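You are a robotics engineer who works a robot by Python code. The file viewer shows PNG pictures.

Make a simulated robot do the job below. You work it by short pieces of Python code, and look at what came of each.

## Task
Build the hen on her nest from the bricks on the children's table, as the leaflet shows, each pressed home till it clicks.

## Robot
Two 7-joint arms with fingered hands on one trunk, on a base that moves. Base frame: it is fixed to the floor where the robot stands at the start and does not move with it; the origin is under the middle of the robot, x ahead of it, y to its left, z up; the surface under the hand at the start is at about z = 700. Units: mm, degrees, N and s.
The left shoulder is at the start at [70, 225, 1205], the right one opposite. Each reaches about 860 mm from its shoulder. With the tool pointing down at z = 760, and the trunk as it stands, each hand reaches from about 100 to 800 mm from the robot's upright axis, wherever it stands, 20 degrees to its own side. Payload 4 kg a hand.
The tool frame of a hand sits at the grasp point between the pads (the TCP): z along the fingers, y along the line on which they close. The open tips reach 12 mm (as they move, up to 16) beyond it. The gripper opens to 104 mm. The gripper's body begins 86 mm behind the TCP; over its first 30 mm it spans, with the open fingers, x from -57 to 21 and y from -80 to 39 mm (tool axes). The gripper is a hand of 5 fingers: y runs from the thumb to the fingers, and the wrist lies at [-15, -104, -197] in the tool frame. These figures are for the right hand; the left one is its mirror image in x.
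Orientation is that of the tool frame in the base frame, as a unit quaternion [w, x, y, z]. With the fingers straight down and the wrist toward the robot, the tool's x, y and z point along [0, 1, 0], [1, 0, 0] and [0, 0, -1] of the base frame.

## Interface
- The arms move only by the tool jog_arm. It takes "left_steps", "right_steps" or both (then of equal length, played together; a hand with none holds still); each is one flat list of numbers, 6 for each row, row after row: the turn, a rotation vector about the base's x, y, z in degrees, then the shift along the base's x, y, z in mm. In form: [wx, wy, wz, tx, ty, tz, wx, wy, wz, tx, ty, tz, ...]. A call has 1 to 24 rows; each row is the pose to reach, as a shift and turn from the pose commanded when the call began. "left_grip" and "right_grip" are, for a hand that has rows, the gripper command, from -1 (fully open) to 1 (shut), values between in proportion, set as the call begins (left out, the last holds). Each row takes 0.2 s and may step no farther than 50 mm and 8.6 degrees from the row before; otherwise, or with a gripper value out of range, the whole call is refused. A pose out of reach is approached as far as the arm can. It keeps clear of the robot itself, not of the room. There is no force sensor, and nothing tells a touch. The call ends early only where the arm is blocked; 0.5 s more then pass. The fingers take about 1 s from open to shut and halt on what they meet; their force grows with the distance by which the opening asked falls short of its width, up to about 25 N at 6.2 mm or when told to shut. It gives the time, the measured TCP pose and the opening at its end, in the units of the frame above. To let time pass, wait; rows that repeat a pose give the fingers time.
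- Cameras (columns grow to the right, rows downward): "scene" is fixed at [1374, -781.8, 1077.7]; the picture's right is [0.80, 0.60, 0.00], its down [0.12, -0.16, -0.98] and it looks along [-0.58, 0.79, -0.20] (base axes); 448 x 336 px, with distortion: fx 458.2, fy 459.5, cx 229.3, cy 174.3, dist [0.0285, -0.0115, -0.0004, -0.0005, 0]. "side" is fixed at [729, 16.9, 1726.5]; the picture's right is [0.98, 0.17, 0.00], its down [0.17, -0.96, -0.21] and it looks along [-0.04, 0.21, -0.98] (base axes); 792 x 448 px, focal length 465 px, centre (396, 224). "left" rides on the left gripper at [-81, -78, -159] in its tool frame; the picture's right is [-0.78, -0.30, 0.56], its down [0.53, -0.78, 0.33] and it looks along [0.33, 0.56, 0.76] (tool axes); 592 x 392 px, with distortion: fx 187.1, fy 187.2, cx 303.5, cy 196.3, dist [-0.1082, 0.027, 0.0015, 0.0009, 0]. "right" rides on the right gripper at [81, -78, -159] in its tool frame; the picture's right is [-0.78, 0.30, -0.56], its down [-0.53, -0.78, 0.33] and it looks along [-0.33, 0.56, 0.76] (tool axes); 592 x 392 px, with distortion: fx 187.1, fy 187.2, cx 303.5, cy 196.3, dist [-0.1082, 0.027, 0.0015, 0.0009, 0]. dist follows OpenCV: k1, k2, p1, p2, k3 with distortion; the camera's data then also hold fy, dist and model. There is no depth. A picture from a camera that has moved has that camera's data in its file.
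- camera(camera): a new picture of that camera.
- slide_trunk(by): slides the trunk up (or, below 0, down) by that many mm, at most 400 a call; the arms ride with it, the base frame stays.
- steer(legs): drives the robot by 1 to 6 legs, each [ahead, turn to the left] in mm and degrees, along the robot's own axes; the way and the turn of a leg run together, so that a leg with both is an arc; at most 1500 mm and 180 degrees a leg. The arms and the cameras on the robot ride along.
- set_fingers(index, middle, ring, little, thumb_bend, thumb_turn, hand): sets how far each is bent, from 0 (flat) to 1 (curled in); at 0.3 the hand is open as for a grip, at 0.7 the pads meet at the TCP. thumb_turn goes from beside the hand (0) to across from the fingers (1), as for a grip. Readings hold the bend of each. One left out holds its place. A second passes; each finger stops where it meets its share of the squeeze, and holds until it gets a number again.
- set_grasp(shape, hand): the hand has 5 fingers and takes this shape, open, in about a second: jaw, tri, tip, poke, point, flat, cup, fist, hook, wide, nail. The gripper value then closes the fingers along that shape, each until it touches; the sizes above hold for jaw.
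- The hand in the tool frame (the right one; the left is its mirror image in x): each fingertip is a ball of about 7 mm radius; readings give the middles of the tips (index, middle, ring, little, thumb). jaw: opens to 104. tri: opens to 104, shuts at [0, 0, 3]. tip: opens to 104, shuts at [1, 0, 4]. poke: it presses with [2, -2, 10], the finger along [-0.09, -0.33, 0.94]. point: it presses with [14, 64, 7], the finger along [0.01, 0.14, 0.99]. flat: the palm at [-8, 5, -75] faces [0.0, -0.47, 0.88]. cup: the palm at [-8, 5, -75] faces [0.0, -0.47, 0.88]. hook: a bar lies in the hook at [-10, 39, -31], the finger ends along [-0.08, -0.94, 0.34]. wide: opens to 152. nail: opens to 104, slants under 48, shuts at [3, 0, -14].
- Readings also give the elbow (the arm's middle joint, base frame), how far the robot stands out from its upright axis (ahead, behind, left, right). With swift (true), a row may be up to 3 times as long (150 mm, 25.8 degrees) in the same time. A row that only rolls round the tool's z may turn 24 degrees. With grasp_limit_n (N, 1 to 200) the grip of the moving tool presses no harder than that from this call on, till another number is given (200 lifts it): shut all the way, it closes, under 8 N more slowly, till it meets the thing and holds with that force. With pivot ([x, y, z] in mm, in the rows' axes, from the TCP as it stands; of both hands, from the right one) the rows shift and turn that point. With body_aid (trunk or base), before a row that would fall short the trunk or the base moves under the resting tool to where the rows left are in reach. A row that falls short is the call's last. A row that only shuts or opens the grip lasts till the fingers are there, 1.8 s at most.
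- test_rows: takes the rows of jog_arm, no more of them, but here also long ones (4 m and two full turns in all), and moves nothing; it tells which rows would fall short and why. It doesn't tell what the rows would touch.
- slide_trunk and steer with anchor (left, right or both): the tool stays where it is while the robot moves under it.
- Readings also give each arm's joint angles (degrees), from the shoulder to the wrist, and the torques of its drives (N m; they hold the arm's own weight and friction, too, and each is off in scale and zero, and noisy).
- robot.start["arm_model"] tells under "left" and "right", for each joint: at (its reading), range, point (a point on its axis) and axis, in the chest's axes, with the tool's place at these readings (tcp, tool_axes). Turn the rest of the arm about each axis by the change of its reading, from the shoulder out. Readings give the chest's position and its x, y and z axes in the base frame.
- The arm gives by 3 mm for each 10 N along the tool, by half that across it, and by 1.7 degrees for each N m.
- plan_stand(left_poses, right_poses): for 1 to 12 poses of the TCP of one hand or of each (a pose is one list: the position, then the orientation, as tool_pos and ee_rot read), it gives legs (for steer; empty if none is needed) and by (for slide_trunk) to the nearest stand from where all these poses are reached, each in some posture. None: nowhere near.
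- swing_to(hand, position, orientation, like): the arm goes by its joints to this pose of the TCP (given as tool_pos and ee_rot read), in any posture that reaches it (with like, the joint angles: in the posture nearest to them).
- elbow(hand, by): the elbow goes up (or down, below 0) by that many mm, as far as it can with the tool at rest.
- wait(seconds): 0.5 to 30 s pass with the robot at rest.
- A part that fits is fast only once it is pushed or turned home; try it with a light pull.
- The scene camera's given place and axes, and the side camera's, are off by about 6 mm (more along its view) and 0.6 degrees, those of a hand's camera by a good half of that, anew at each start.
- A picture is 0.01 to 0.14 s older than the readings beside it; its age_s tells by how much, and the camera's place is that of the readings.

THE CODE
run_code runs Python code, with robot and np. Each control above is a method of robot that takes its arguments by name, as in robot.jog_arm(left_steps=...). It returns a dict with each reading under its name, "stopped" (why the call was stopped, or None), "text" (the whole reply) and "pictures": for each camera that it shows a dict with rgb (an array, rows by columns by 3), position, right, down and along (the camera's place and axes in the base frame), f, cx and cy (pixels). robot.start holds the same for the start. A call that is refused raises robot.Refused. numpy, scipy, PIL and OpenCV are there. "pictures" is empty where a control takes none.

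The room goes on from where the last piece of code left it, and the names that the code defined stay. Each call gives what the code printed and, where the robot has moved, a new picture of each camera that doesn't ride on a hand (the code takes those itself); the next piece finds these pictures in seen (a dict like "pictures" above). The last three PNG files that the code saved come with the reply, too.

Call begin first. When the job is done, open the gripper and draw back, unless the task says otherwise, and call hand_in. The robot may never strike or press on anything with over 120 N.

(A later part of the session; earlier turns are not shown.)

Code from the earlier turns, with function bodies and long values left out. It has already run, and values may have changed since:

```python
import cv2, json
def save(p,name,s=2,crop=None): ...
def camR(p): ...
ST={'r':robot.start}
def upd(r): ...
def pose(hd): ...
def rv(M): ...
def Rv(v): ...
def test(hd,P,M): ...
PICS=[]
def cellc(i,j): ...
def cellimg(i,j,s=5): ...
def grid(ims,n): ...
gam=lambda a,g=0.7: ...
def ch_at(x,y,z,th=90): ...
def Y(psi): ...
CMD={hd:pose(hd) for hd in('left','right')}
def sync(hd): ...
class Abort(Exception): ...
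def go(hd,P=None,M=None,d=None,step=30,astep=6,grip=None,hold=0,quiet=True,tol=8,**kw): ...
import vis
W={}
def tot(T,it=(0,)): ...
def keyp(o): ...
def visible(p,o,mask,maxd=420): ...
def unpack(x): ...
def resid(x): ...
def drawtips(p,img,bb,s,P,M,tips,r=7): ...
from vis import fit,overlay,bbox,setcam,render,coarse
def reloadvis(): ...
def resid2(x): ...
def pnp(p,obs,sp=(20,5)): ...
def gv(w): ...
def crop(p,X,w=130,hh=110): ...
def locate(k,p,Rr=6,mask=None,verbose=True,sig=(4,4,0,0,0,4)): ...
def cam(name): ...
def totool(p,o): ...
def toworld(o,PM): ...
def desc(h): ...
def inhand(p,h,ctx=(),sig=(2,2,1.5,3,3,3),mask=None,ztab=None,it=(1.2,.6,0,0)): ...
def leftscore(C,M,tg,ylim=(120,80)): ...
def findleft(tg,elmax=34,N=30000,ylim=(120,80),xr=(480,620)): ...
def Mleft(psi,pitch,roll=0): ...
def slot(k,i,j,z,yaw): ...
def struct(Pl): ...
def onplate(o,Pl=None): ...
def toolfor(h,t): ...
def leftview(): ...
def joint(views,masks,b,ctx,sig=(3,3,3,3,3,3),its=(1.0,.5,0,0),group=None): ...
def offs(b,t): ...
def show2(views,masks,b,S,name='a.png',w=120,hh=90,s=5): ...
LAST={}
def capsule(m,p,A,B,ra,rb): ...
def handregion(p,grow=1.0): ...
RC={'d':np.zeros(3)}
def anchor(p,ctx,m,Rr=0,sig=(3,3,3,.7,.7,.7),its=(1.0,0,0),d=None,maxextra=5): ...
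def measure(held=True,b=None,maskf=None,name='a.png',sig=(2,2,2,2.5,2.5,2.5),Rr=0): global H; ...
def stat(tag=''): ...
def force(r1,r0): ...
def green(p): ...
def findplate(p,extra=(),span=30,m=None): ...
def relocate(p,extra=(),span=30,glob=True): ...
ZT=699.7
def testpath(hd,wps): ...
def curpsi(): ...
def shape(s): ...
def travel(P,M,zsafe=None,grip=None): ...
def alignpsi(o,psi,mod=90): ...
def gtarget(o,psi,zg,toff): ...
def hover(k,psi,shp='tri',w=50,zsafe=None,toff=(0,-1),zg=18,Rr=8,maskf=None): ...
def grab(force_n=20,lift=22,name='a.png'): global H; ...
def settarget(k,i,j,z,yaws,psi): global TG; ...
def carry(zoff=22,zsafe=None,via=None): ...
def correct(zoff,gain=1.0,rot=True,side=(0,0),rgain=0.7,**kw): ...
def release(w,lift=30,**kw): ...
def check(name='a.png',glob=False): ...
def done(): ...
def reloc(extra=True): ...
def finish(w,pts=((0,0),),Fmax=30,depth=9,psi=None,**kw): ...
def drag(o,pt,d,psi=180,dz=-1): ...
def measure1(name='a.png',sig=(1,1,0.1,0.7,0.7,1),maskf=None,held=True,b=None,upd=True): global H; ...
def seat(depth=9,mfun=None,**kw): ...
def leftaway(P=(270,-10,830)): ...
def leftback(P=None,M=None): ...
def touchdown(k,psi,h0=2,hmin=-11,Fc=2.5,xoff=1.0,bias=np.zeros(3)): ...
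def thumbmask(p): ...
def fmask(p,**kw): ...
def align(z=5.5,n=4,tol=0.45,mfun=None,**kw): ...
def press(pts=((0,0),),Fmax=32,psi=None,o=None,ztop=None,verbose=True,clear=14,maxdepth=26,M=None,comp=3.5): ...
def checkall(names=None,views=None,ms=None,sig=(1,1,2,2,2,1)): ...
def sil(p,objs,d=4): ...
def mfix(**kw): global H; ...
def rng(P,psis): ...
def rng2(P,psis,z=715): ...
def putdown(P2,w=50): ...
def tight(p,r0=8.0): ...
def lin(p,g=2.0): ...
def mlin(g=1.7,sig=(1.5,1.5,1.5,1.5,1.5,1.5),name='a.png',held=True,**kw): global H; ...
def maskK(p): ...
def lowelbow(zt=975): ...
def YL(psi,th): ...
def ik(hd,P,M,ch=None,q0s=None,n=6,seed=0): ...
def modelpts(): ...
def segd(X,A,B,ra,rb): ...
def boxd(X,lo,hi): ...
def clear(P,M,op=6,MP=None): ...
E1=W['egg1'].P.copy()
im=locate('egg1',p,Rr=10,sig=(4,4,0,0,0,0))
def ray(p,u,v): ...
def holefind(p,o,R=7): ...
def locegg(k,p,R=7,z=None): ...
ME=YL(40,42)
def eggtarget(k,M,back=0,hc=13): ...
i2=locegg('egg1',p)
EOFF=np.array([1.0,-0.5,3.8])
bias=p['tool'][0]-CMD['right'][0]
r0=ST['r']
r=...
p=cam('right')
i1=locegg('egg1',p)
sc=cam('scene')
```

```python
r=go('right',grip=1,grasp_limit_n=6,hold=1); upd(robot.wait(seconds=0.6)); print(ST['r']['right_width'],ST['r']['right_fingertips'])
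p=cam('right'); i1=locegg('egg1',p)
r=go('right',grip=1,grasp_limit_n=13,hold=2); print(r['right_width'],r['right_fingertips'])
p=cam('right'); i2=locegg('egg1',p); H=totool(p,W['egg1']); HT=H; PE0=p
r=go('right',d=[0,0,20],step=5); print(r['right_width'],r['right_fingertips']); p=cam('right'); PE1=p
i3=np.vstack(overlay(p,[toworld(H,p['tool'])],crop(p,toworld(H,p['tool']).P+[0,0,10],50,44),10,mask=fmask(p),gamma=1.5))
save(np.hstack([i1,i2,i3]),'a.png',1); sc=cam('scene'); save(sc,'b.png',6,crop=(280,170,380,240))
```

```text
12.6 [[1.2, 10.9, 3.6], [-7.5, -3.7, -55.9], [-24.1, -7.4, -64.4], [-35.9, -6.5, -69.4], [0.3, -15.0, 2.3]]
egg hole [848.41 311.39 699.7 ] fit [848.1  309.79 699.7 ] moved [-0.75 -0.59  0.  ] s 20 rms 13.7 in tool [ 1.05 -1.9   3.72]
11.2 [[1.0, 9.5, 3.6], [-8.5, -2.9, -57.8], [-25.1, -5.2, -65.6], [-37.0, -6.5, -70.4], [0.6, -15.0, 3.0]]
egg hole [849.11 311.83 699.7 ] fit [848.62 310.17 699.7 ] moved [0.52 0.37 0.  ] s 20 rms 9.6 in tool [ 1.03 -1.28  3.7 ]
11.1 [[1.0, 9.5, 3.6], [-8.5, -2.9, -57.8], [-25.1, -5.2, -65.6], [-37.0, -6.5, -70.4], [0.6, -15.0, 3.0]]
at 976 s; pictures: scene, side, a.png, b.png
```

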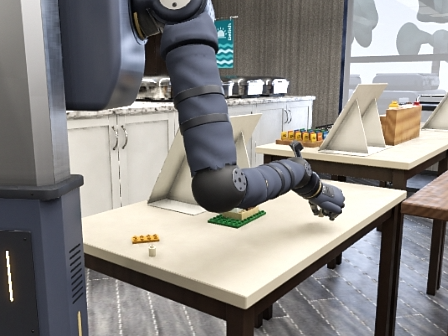

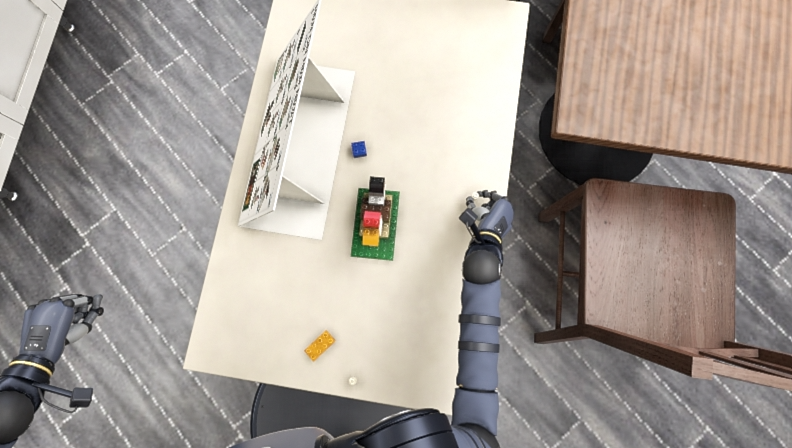

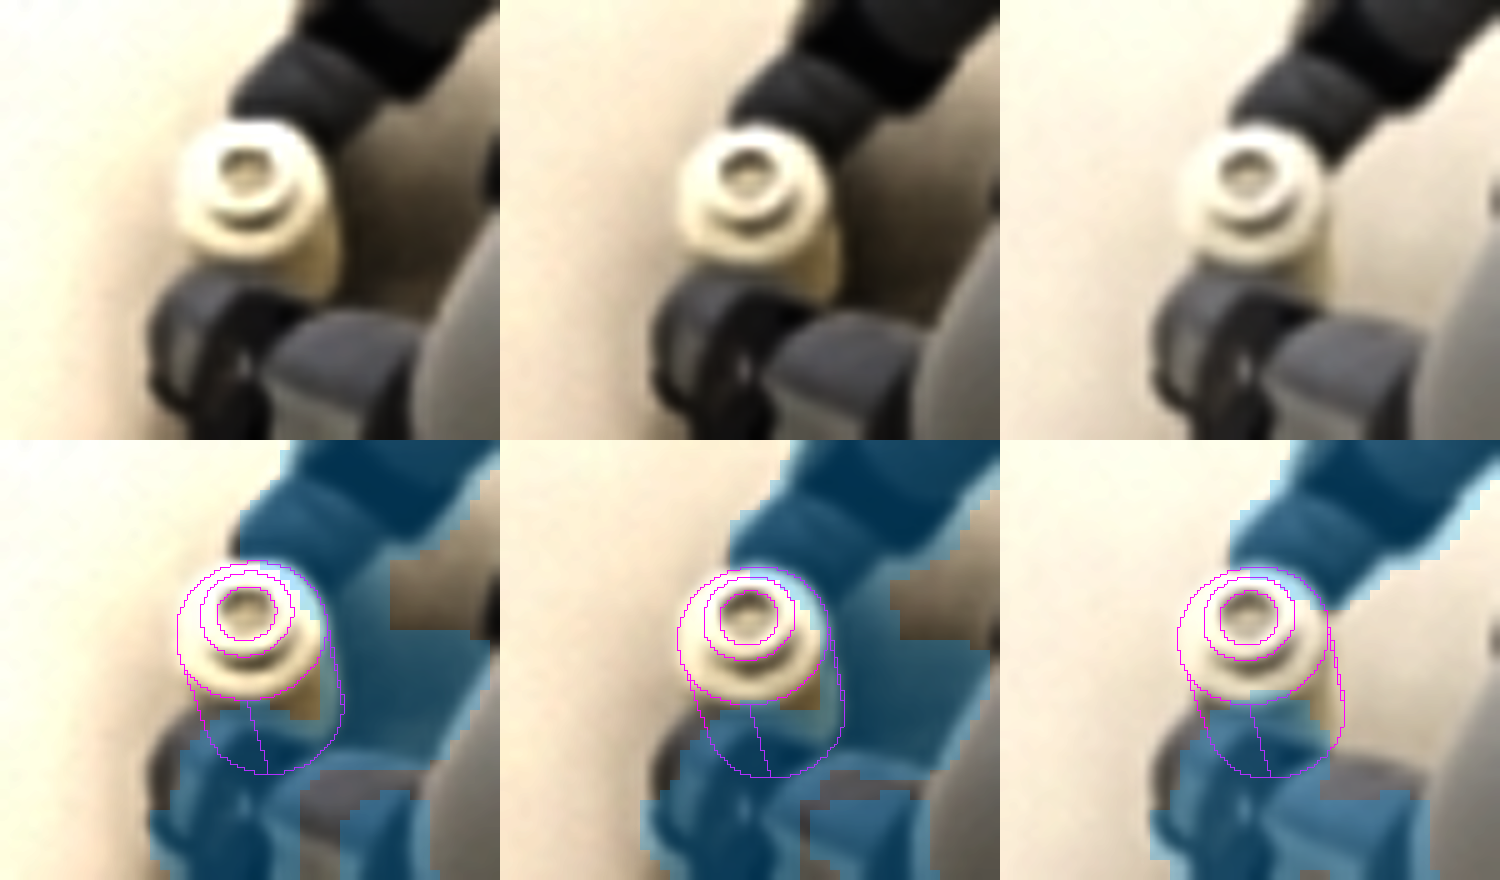

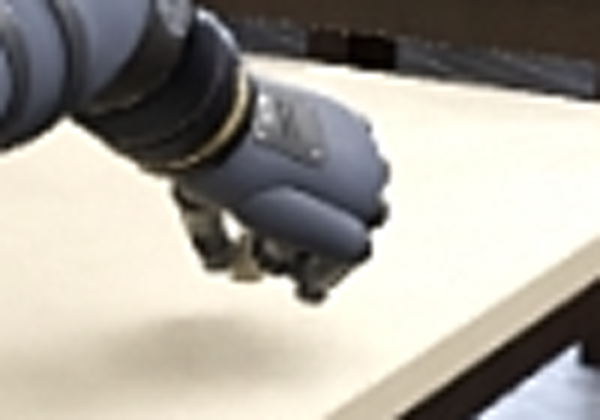

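```python
TG=slot('egg1',8,4,0,0); t=onplate(TG); MP=modelpts()
def eggpose(psi,th,d):
    M=YL(psi,th); t=onplate(TG); R=M@H.R; up=R[:,2]; ax=np.cross(up,[0,0,1.]); M=Rv(np.degrees(ax))@M
    return t.P+RC['d']+np.array(d,float)-M@H.P,M
print('egg axis at lean 42:',YL(20,42)@H.R[:,2])
wps=[(np.array([845,290,750.]),ME),(np.array([815,150,750.]),YL(35,42)),(np.array([730,90,748.]),YL(25,42)),eggpose(20,42,[4,-50,22]),eggpose(20,42,[2,-22,11])]
print(testpath('right',wps))
P0,M0=CMD['right']
for P,M in wps:
    print(np.round(P),min(min(clear(P0+(P-P0)*s,Rv(s*rv(M@M0.T))@M0,op=0,MP=MP).values()) for s in np.linspace(0,1,8)).round()); P0,M0=P,M
for P,M in wps[:4]:
    r=go('right',P,M,step=22,astep=4); print(r['right_joint angles'],r['right_elbow'],r['right_width'])
p=cam('right'); save(p,'a.png',2)
```

```text
egg axis at lean 42: [0. 0. 1.]
['every row is in reach']
[845. 290. 750.] 135.0
[815. 150. 750.] 111.0
[730.  90. 748.] 87.0
[675. 107. 741.] 56.0
[673. 135. 730.] 31.0
[-23.9, 12.0, 27.9, 106.7, 0.5, -39.3, 82.0] [896.8, -195.0, 904.6] 11.1
[-46.5, 6.5, 14.6, 123.3, -29.8, -40.1, 115.9] [914.1, -305.0, 965.2] 11.1
[-44.7, 0.8, -7.9, 124.9, -58.2, -60.7, 135.9] [878.1, -324.7, 954.3] 11.1
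[-32.1, 2.9, -18.6, 118.2, -60.6, -76.7, 140.3] [857.5, -265.9, 916.2] 11.1
at 982 s; pictures: scene, side, a.png
```

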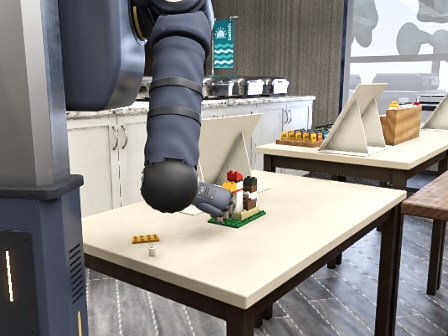

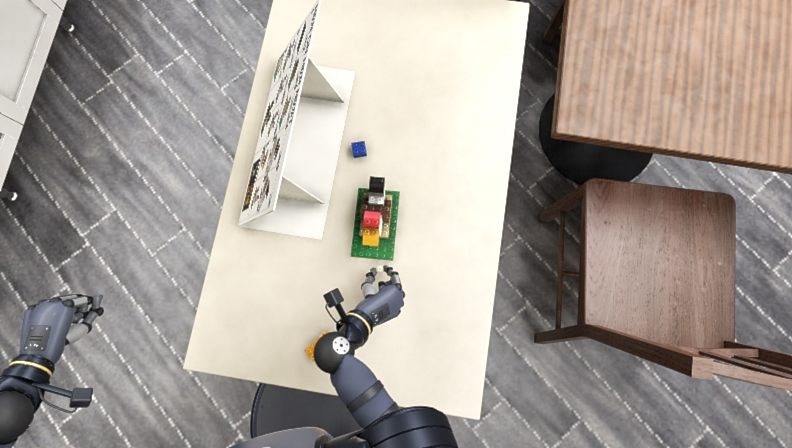

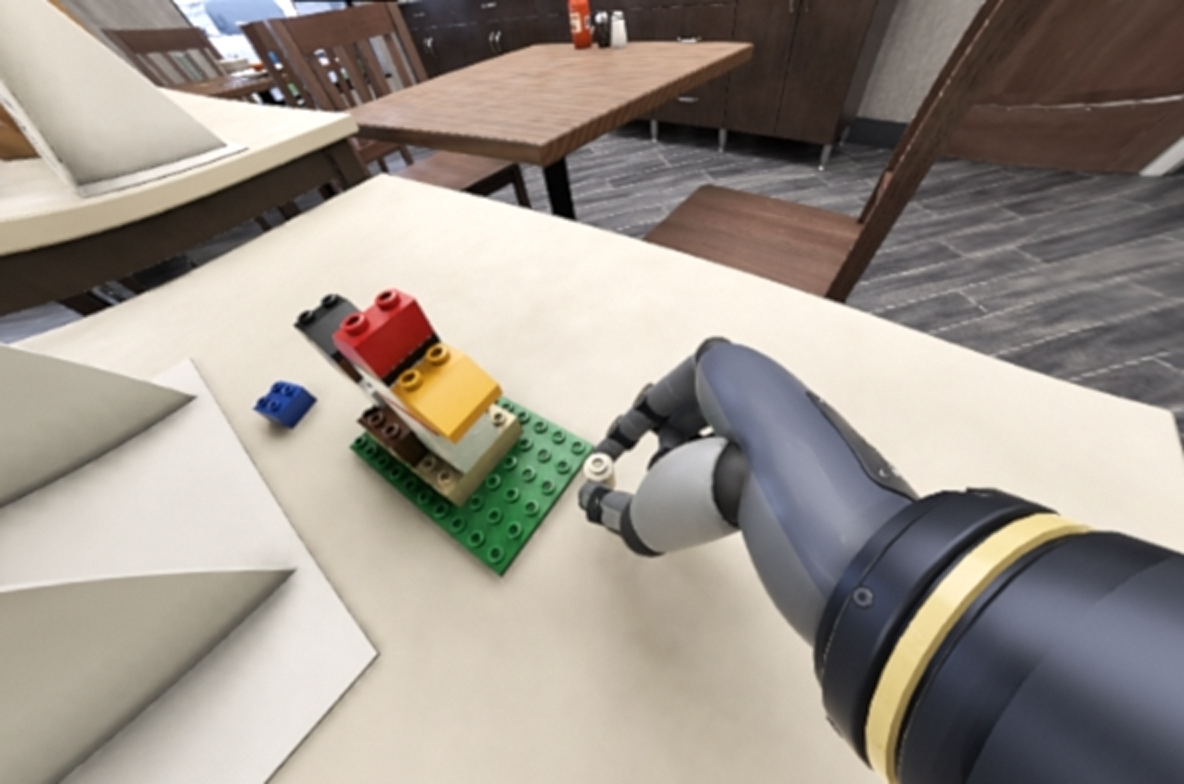

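```python
def emask(p):
    m=fmask(p)|tight(p,8.5); o=toworld(H,p['tool']); return m
def emask2(p):
    g=cv2.GaussianBlur(p['rgb'].astype(np.float32),(0,0),0.6); mx=g.max(2); mn=g.min(2)
    m=(mx<165)&(mx-mn<0.13*mx+6)&handregion(p); m=cv2.morphologyEx(m.astype(np.uint8),cv2.MORPH_OPEN,np.ones((2,2)))
    return cv2.dilate(m,np.ones((3,3)))>0
def megg(name='a.png',sig=(0.8,0.8,0.15,1.5,1.5,0),Rr=0,zfix=None,held=True,b=None):
    pr=cam('right'); m=fmask(pr)|tight(pr,9)
    b0=toworld(H,pr['tool']) if held else b.at(P=b.P+RC['d'])
    qr,f1=anchor(pr,[b0],m|sil(pr,[b0],2),Rr=Rr,d=RC['d'],its=(1.5,.8,0),maxextra=4); RC['d']=f1['x'][:3].copy()
    b0=toworld(H,qr['tool']) if held else b; S=struct(W['plate']); t=onplate(TG); C=qr['position']
    if zfix is not None:
        top=b0.w([0,0,b0.H]); dz=t.P[2]+zfix-b0.P[2]; b0=b0.at(P=b0.P+(top-C)*dz/(top-C)[2])
    m2=emask2(pr); f=fit(qr,[b0],ctx=S,sig=sig,mask=m2,iters=(.5,0,0),c=b0.w([0,0,b0.H]),margin=2); b=f['objs'][0]
    off=lambda o:np.r_[o.P-t.P,np.degrees(o.R[:2,2])]
    print('egg base/tilt fit',off(b),'| by H',off(b0),'| top',b.w([0,0,b.H])-t.w([0,0,b.H]),'| rms %.0f anch %s rms %.0f'%(f['rms'],f1['x'],f1['rms']),'read-cmd',pose('right')[0]-CMD['right'][0],'w',ST['r']['right_width'])
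    LAST.update(b=b,b0=b0,views=[qr],ms=[m2],e=off(b))
    if name: save(np.hstack([np.vstack(overlay(qr,[b]+S,crop(qr,b.P+[0,0,10],56,46),10,mask=m2,gamma=1.0)),np.vstack(overlay(qr,[b]+S,crop(qr,b.P+[0,20,30],140,115),4,mask=m))]),name,1)
    return LAST['e']
img=relocate(p,glob=False); MP=modelpts()
r=go('right',*eggpose(20,42,[2,-20,11]),step=10); e=megg()
```

```text
plate plate P=[641.48 214.77 698.91] yaw=-85.43 tilt=[0. 0.] moved [ 0.99 -0.44  1.81] coarse err [ 0.99 -0.44  1.81  0.    0.   -0.42] rms 9.6
egg base/tilt fit [  2.52 -20.53  10.43   0.08  -0.14] | by H [  2.57 -20.52  10.43   0.     0.09] | top [  2.54 -20.57  10.43] | rms 15 anch [-1.53 -1.15 -0.42 -0.06  0.15  0.06] rms 10 read-cmd [-0.87 -2.06 -1.48] w 11.1
at 983 s; pictures: scene, side, a.png
```

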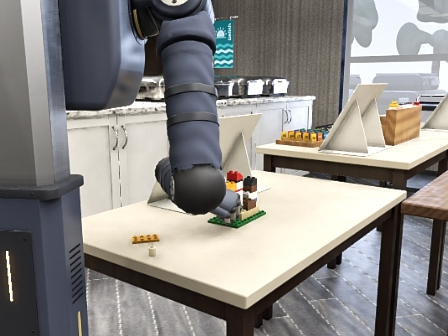

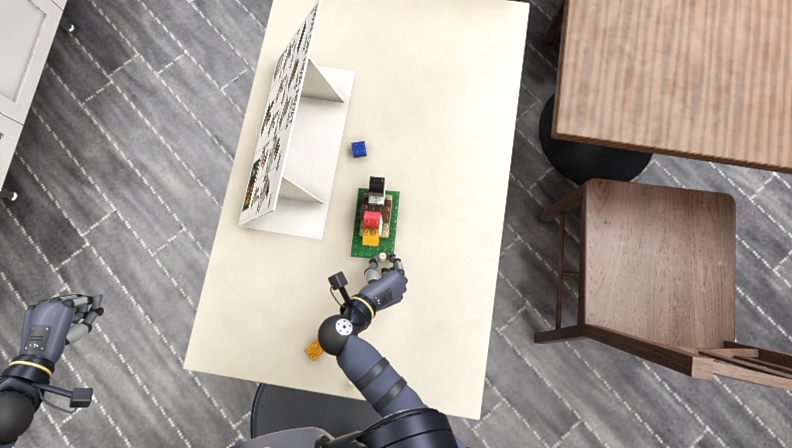

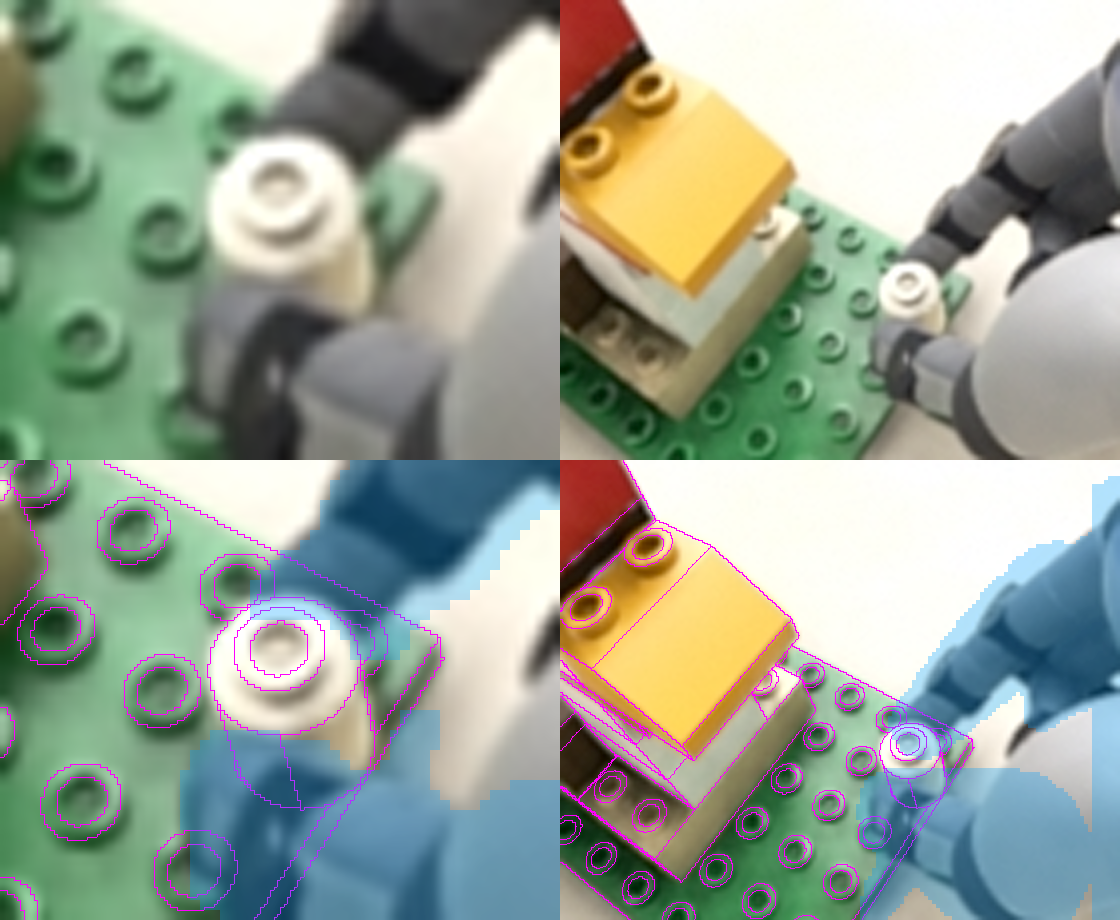

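```python
def ecorr(z,gain=1.0,step=6):
    e=LAST['e']; return go('right',d=[-gain*e[0],-gain*e[1],z-e[2]],step=step)
ecorr(9); e=megg(name=None)
for i in range(3):
    ecorr(6,gain=0.9 if np.abs(e[:2]).max()>1.2 else 0.6); e=megg()
    if np.abs(e[:2]).max()<0.35: break
```

```text
egg base/tilt fit [ 0.36  0.86  8.61  0.19 -1.12] | by H [0.52 0.4  8.59 0.01 0.13] | top [0.42 0.48 8.6 ] | rms 21 anch [-0.67 -0.45 -0.08  0.1   0.05  0.14] rms 10 read-cmd [ 0.94 -0.79 -1.74] w 11.1
egg base/tilt fit [ 0.4   0.78  6.28 -0.01 -1.07] | by H [ 0.44  0.27  6.28 -0.01  0.19] | top [0.4  0.42 6.28] | rms 20 anch [-0.88  0.07  0.8   0.16  0.08  0.17] rms 9 read-cmd [ 1.06  0.63 -0.24] w 11.1
egg base/tilt fit [ 0.01 -0.2   6.18  0.5  -1.2 ] | by H [ 0.05 -0.75  6.17  0.01  0.16] | top [ 0.18 -0.6   6.17] | rms 20 anch [-1.13  0.29  0.16  0.07  0.09  0.16] rms 10 read-cmd [ 0.1   0.1  -0.86] w 11.2
at 985 s; pictures: scene, side, a.png
```

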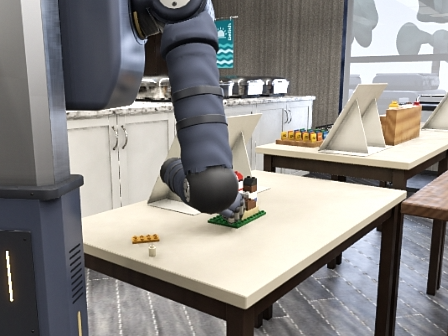

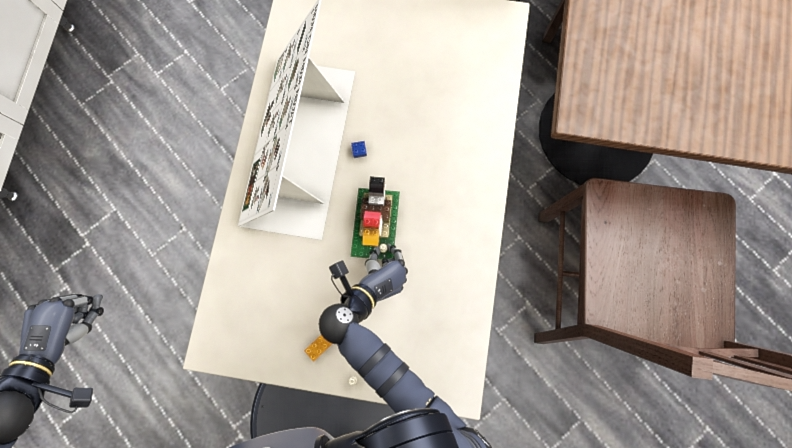

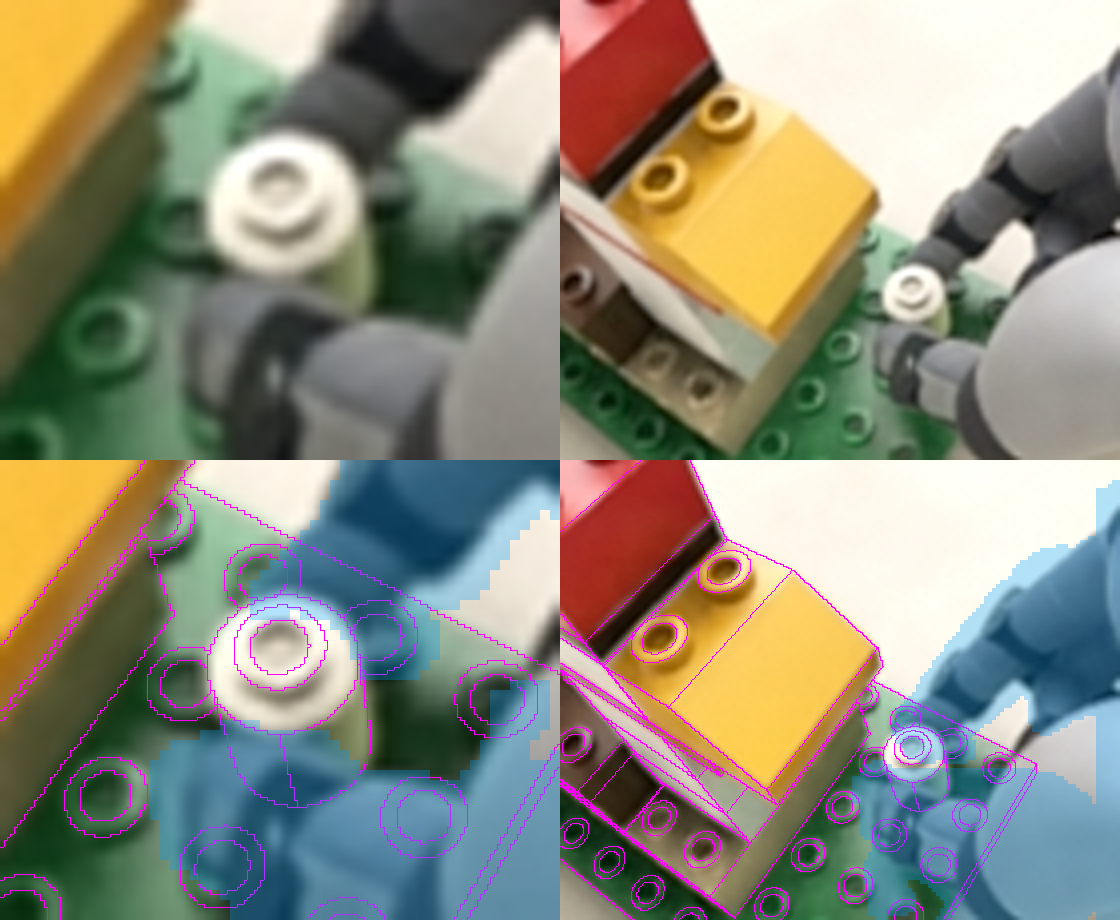

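```python
r0=ST['r']; go('right',d=[0,0.4,-2.5],step=1.3)
r=go('right',d=[0,0,-2.5],step=1.3,tol=15); print('F',force(r,r0)); e=megg(name=None)
r=go('right',d=[0,0,-2.5],step=1.3,tol=15); print('F',force(r,r0)); e=megg()
```

```text
F [1.2  1.32 0.22]
egg base/tilt fit [ 0.52  0.48  2.98  0.48 -0.89] | by H [-0.03 -0.26  2.95  0.01  0.06] | top [0.68 0.18 2.98] | rms 20 anch [-0.89 -0.05 -0.21 -0.01  0.12  0.15] rms 11 read-cmd [ 0.8  -0.2   0.94] w 10.8
F [0.07 1.85 3.12]
egg base/tilt fit [ 0.96  0.76  1.09  1.01 -0.84] | by H [ 0.05 -0.51  1.04  0.09 -0.07] | top [1.3  0.48 1.09] | rms 21 anch [-1.4   0.2   0.06  0.02  0.1   0.21] rms 10 read-cmd [ 0.4  -0.1   2.24] w 11.0
at 987 s; pictures: scene, side, a.png
```

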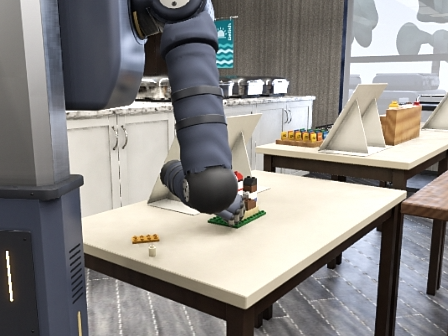

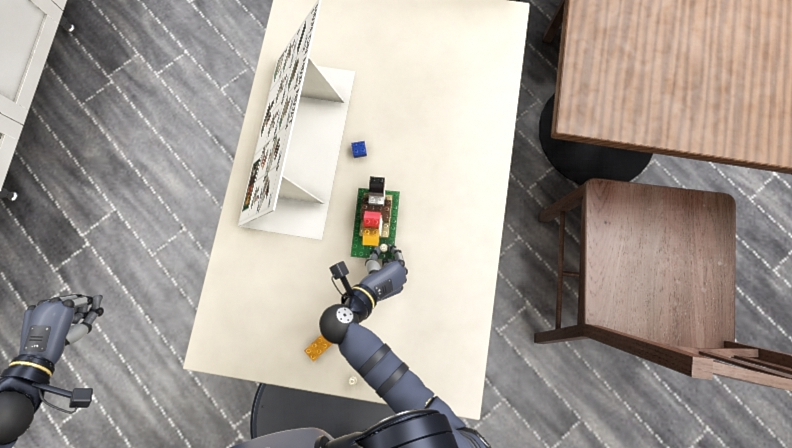

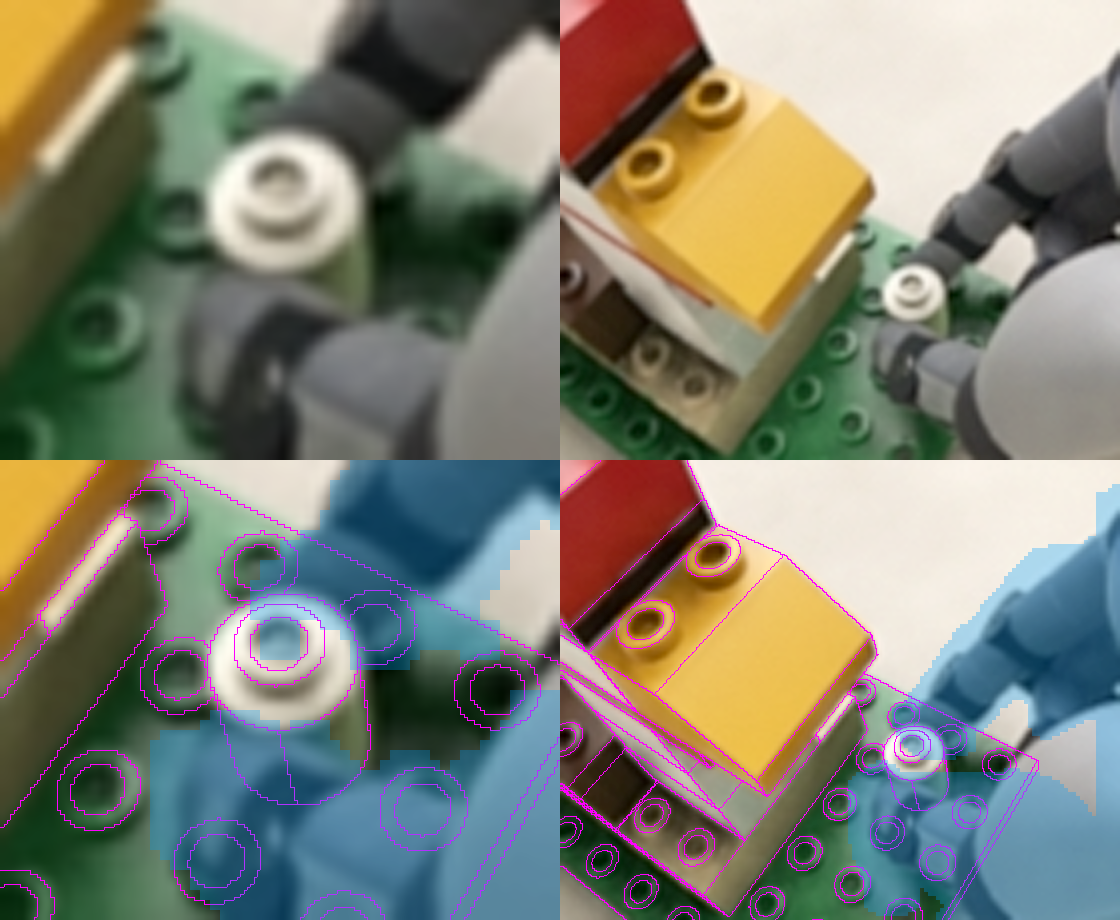

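```python
for i in range(2):
    r=go('right',d=[0,0,-2.2],step=1.1,tol=20); print('F',force(r,r0),r['right_fingertips'][0],r['right_fingertips'][4]); e=megg(name='a.png' if i else None,sig=(1.2,1.2,0.15,2.5,2.5,0))
```

```text
F [ 2.15 -0.78  7.91] [1.2, 11.5, 3.8] [0.1, -13.9, 1.9]
egg base/tilt fit [ 0.92  1.04  0.9   1.15 -1.63] | by H [ 0.08 -0.6   0.86  0.21 -0.18] | top [1.31 0.5  0.89] | rms 21 anch [-1.69  0.18  0.24 -0.04  0.05  0.23] rms 10 read-cmd [ 0.3  -0.2   4.24] w 11.1
F [ 0.63 -2.97 12.01] [1.2, 11.5, 3.8] [2.3, -14.0, 2.2]
egg base/tilt fit [ 1.15  1.4   0.4   1.53 -1.86] | by H [ 0.1  -0.56  0.36  0.35 -0.36] | top [1.66 0.78 0.38] | rms 22 anch [-1.99  0.29 -0.14 -0.11 -0.05  0.11] rms 11 read-cmd [-0.4  -0.5   5.24] w 10.9
at 989 s; pictures: scene, side, a.png
```

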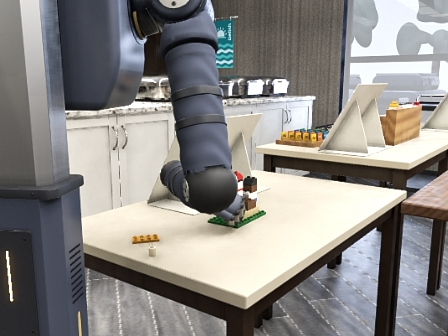

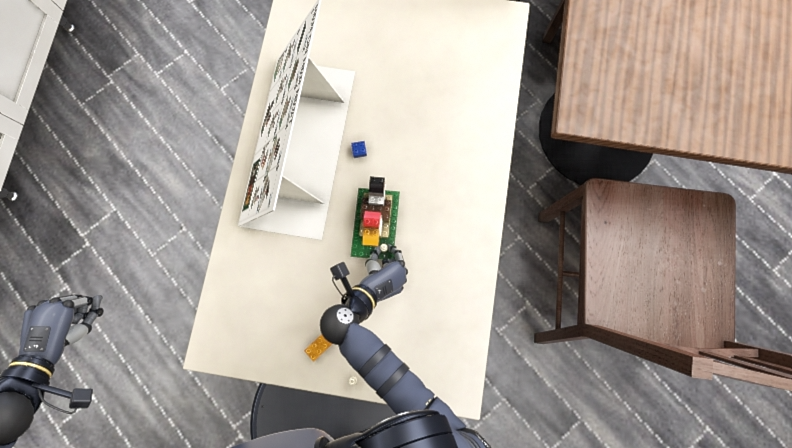

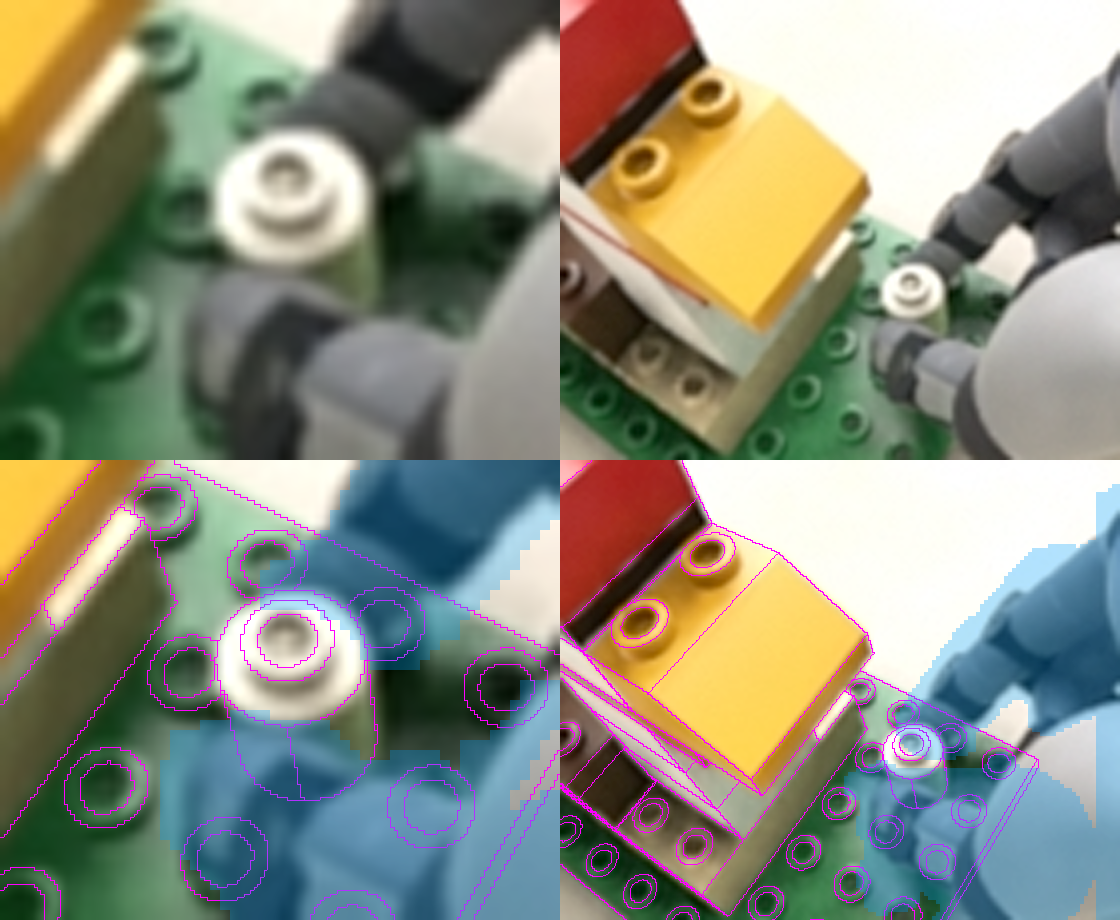

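```python
r=go('right',d=[0,0,6.0],step=1.5,tol=20); print('F',force(r,r0)); e=megg(name=None,sig=(1.2,1.2,0.15,2.5,2.5,0)); pa=LAST['views'][0]
r=go('right',d=[0,0,5.0],step=1.0,tol=20); print('F',force(r,r0),r['right_fingertips'][0],r['right_fingertips'][4]); e=megg(sig=(1.2,1.2,0.15,2.5,2.5,0)); pb=LAST['views'][0]
save(np.hstack([pa['rgb'][170:290,220:340],pb['rgb'][170:290,220:340]]),'b.png',5)
```

```text
F [-1.97  0.81  0.85]
egg base/tilt fit [-2.43 -2.41  1.14 -1.   -2.04] | by H [-1.77 -1.91  1.13  0.19  0.16] | top [-2.76 -3.09  1.13] | rms 20 anch [-0.33  1.01 -0.16  0.08 -0.06  0.5 ] rms 12 read-cmd [-0.2  -0.7   0.14] w 11.1
F [-0.11  2.73 -3.54] [2.2, 10.6, 4.0] [-1.4, -13.3, 1.7]
egg base/tilt fit [-0.43 -0.6   4.19  0.17 -2.93] | by H [-0.39 -1.55  4.16  0.35  0.22] | top [-0.38 -1.58  4.17] | rms 21 anch [ 0.52  1.33  1.05  0.14 -0.35 -0.11] rms 18 read-cmd [ 1.9  -0.   -0.86] w 9.4
at 992 s; pictures: scene, side, a.png, b.png
```

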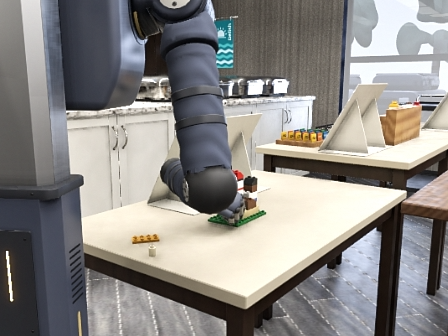

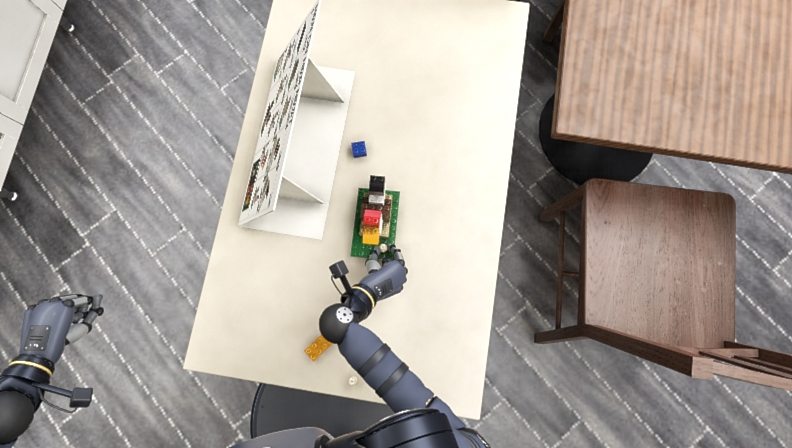

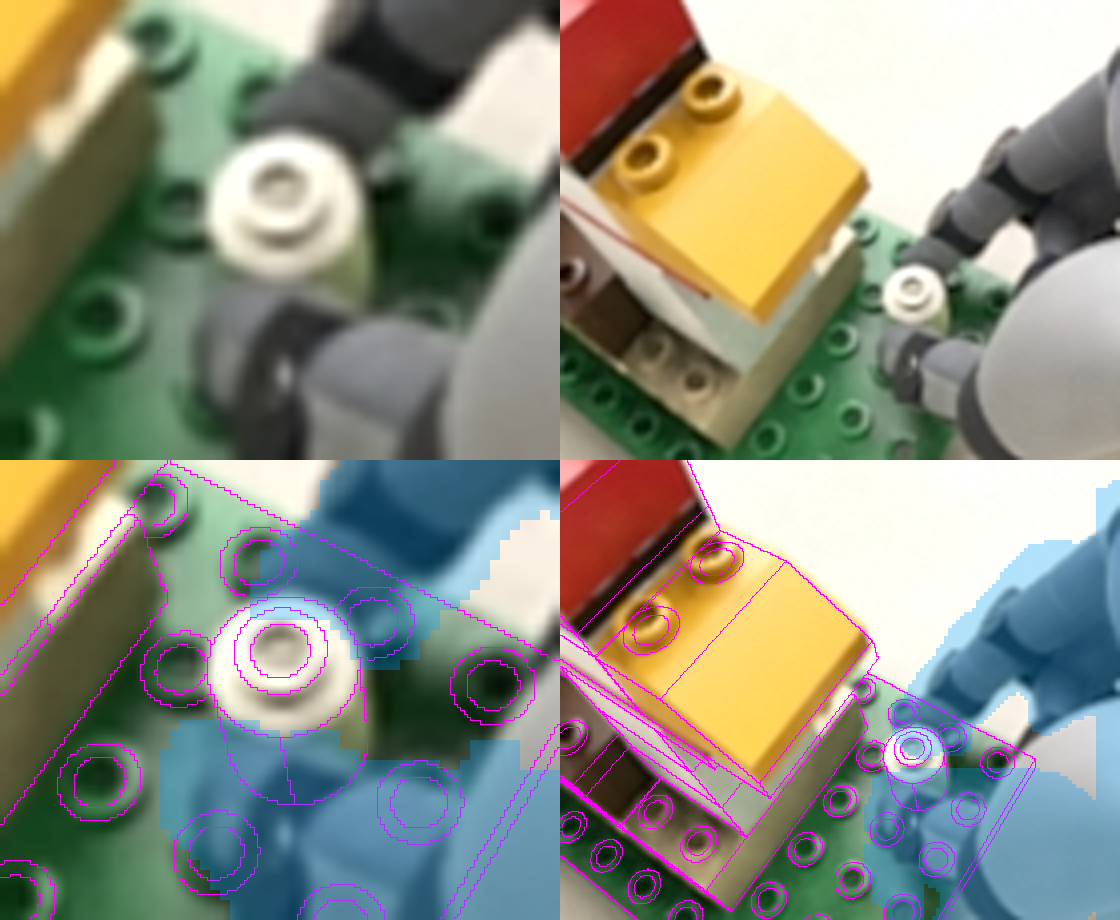

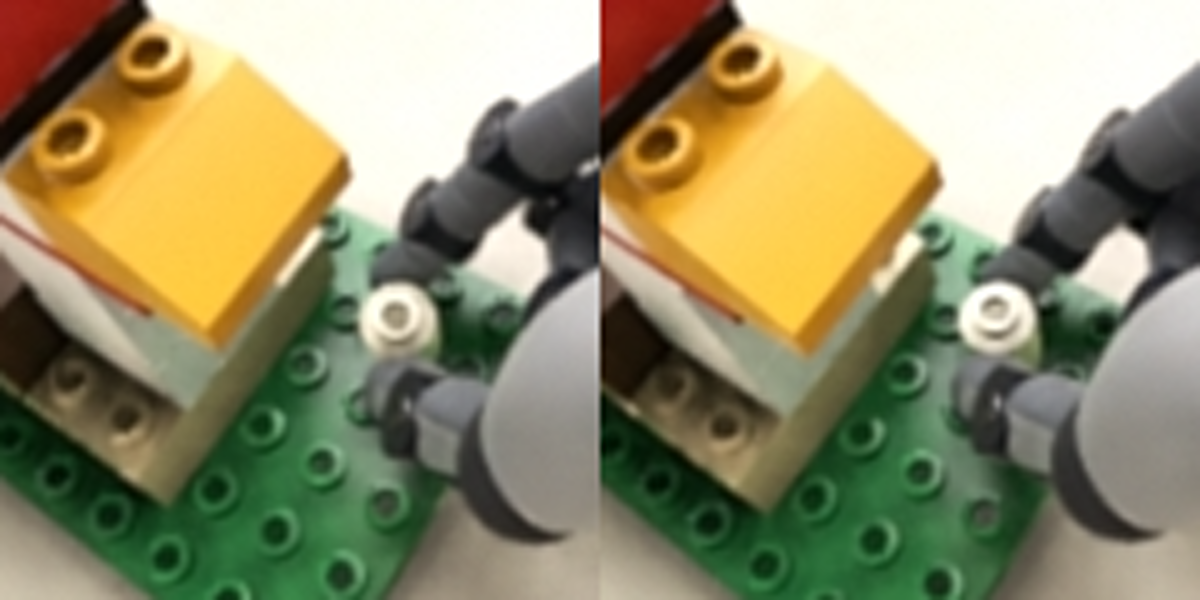

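```python
S=struct(W['plate']); t=onplate(TG); ims=[]
for p_ in PICS[-5:]:
    m=fmask(p_)|tight(p_,9); b0=toworld(H,p_['tool'])
    qr,f1=anchor(p_,[b0],m|sil(p_,[b0],3),sig=(5,5,5,4,4,4),d=np.zeros(3),its=(2,1.5,.8,0),maxextra=8)
    b0=toworld(H,qr['tool']); m2=emask2(p_)
    f=fit(qr,[t],ctx=S,sig=(0.01,0.01,3,0.01,0.01,0),mask=m2,iters=(1,.5,0,0),margin=2); f2=fit(qr,[t],ctx=S,sig=(2,2,0,0,0,0),mask=m2,iters=(1,.5,0,0),margin=2)
    print(p_['id'],'anch',f1['x'],'rms %.1f'%f1['rms'],'byH',b0.P-t.P,'| z-only',f['x'][2].round(2),'rms %.1f'%f['rms'],'| xy at z0',f2['x'][:2],'rms %.1f'%f2['rms'])
    ims.append(np.vstack(overlay(qr,[t]+S,crop(qr,t.P+[0,0,10],44,44),8)))
save(np.hstack(ims),'a.png',1)
```

```text
452 anch [-1.39  0.18  0.08  0.02  0.1   0.2 ] rms 10.1 byH [ 0.05 -0.49  1.02] | z-only 2.97 rms 25.1 | xy at z0 [1.67 0.98] rms 22.1
453 anch [-1.68  0.19  0.22 -0.05  0.04  0.23] rms 10.7 byH [ 0.08 -0.59  0.87] | z-only 2.76 rms 26.4 | xy at z0 [1.57 0.83] rms 24.1
454 anch [-1.99  0.28 -0.17 -0.11 -0.05  0.09] rms 11.5 byH [ 0.12 -0.54  0.38] | z-only 2.59 rms 31.5 | xy at z0 [1.78 0.93] rms 25.6
455 anch [-0.33  0.98 -0.13  0.07 -0.04  0.51] rms 12.2 byH [-1.77 -1.88  1.09] | z-only -1.0 rms 32.0 | xy at z0 [-0.19 -0.43] rms 32.3
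456 anch [ 0.55  1.69  1.88 -1.13 -0.1  -0.04] rms 11.8 byH [-0.3  -0.85  2.02] | z-only -0.75 rms 24.9 | xy at z0 [ 0.17 -0.65] rms 25.0
at 992 s; pictures: a.png
```

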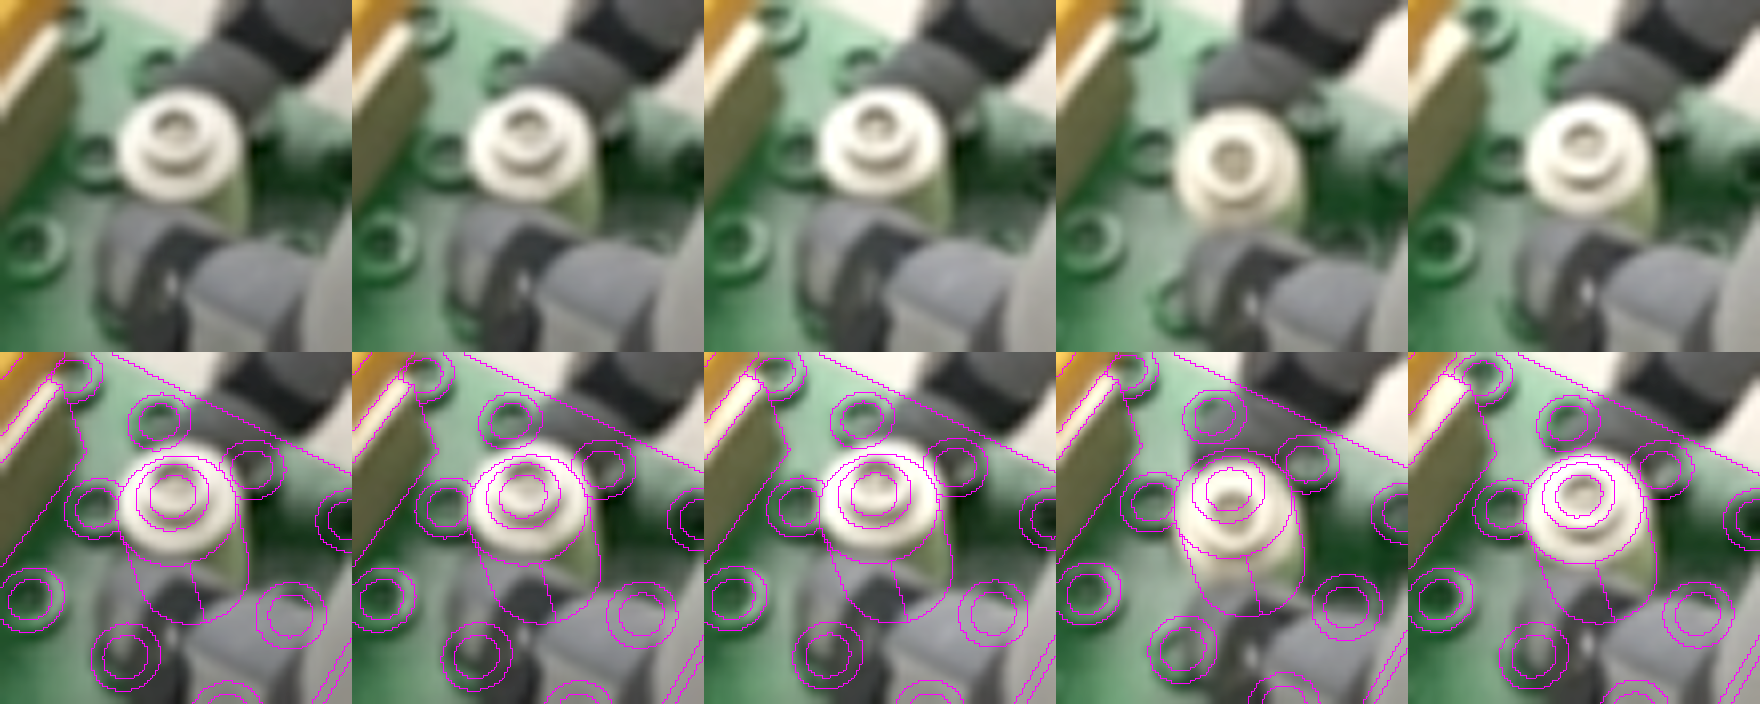

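```python
def echeck(p_,s=8):
    S=struct(W['plate']); t=onplate(TG); m=fmask(p_)|tight(p_,9)
    qr,f1=anchor(p_,[t.at(P=t.P+RC['d'])],m|sil(p_,[t.at(P=t.P+RC['d'])],3),sig=(5,5,5,4,4,4),d=RC['d'],its=(2,1.5,.8,0),maxextra=8); m2=emask2(p_)
    f=fit(qr,[t],ctx=S,sig=(0.01,0.01,3,0.01,0.01,0),mask=m2,iters=(1,.5,0,0),margin=2); f2=fit(qr,[t],ctx=S,sig=(2,2,0,0,0,0),mask=m2,iters=(1,.5,0,0),margin=2)
    print(p_['id'],'anch',f1['x'],'rms %.1f'%f1['rms'],'| z-only',f['x'][2].round(2),'rms %.1f'%f['rms'],'| xy at z0',f2['x'][:2],'rms %.1f'%f2['rms'],p_.get('age_s'))
    LAST['q']=qr; LAST['anch']=f1['x']
    return np.vstack(overlay(qr,[t]+S,crop(qr,t.P+[0,0,10],44,44),s))
ims=[echeck(cam('right'))]
for i in range(2):
    r=go('right',d=[0,0,-2.7],step=0.9,tol=20); print('F',force(r,r0),r['right_fingertips'][0],r['right_fingertips'][4],r['right_width']); ims.append(echeck(cam('right')))
save(np.hstack(ims),'a.png',1)
```

```text
457 anch [ 0.55  1.66  1.93 -1.12 -0.11 -0.04] rms 10.8 | z-only -0.59 rms 23.2 | xy at z0 [ 0.21 -0.61] rms 23.3 0.032
F [ 1.06  1.2  -2.58] [1.5, 11.1, 4.9] [2.2, -14.1, 2.6] 9.4
458 anch [-1.09  1.93  0.78 -0.43 -0.01 -0.59] rms 10.0 | z-only 2.63 rms 29.1 | xy at z0 [1.84 0.66] rms 22.7 0.048
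F [-1.74  2.04 -1.6 ] [1.5, 11.1, 4.9] [2.2, -14.1, 2.6] 9.5
459 anch [-1.19  1.27  0.69  0.01  0.05 -0.67] rms 11.4 | z-only 3.72 rms 29.6 | xy at z0 [1.96 1.17] rms 24.2 0.03
at 994 s; pictures: scene, side, a.png
```

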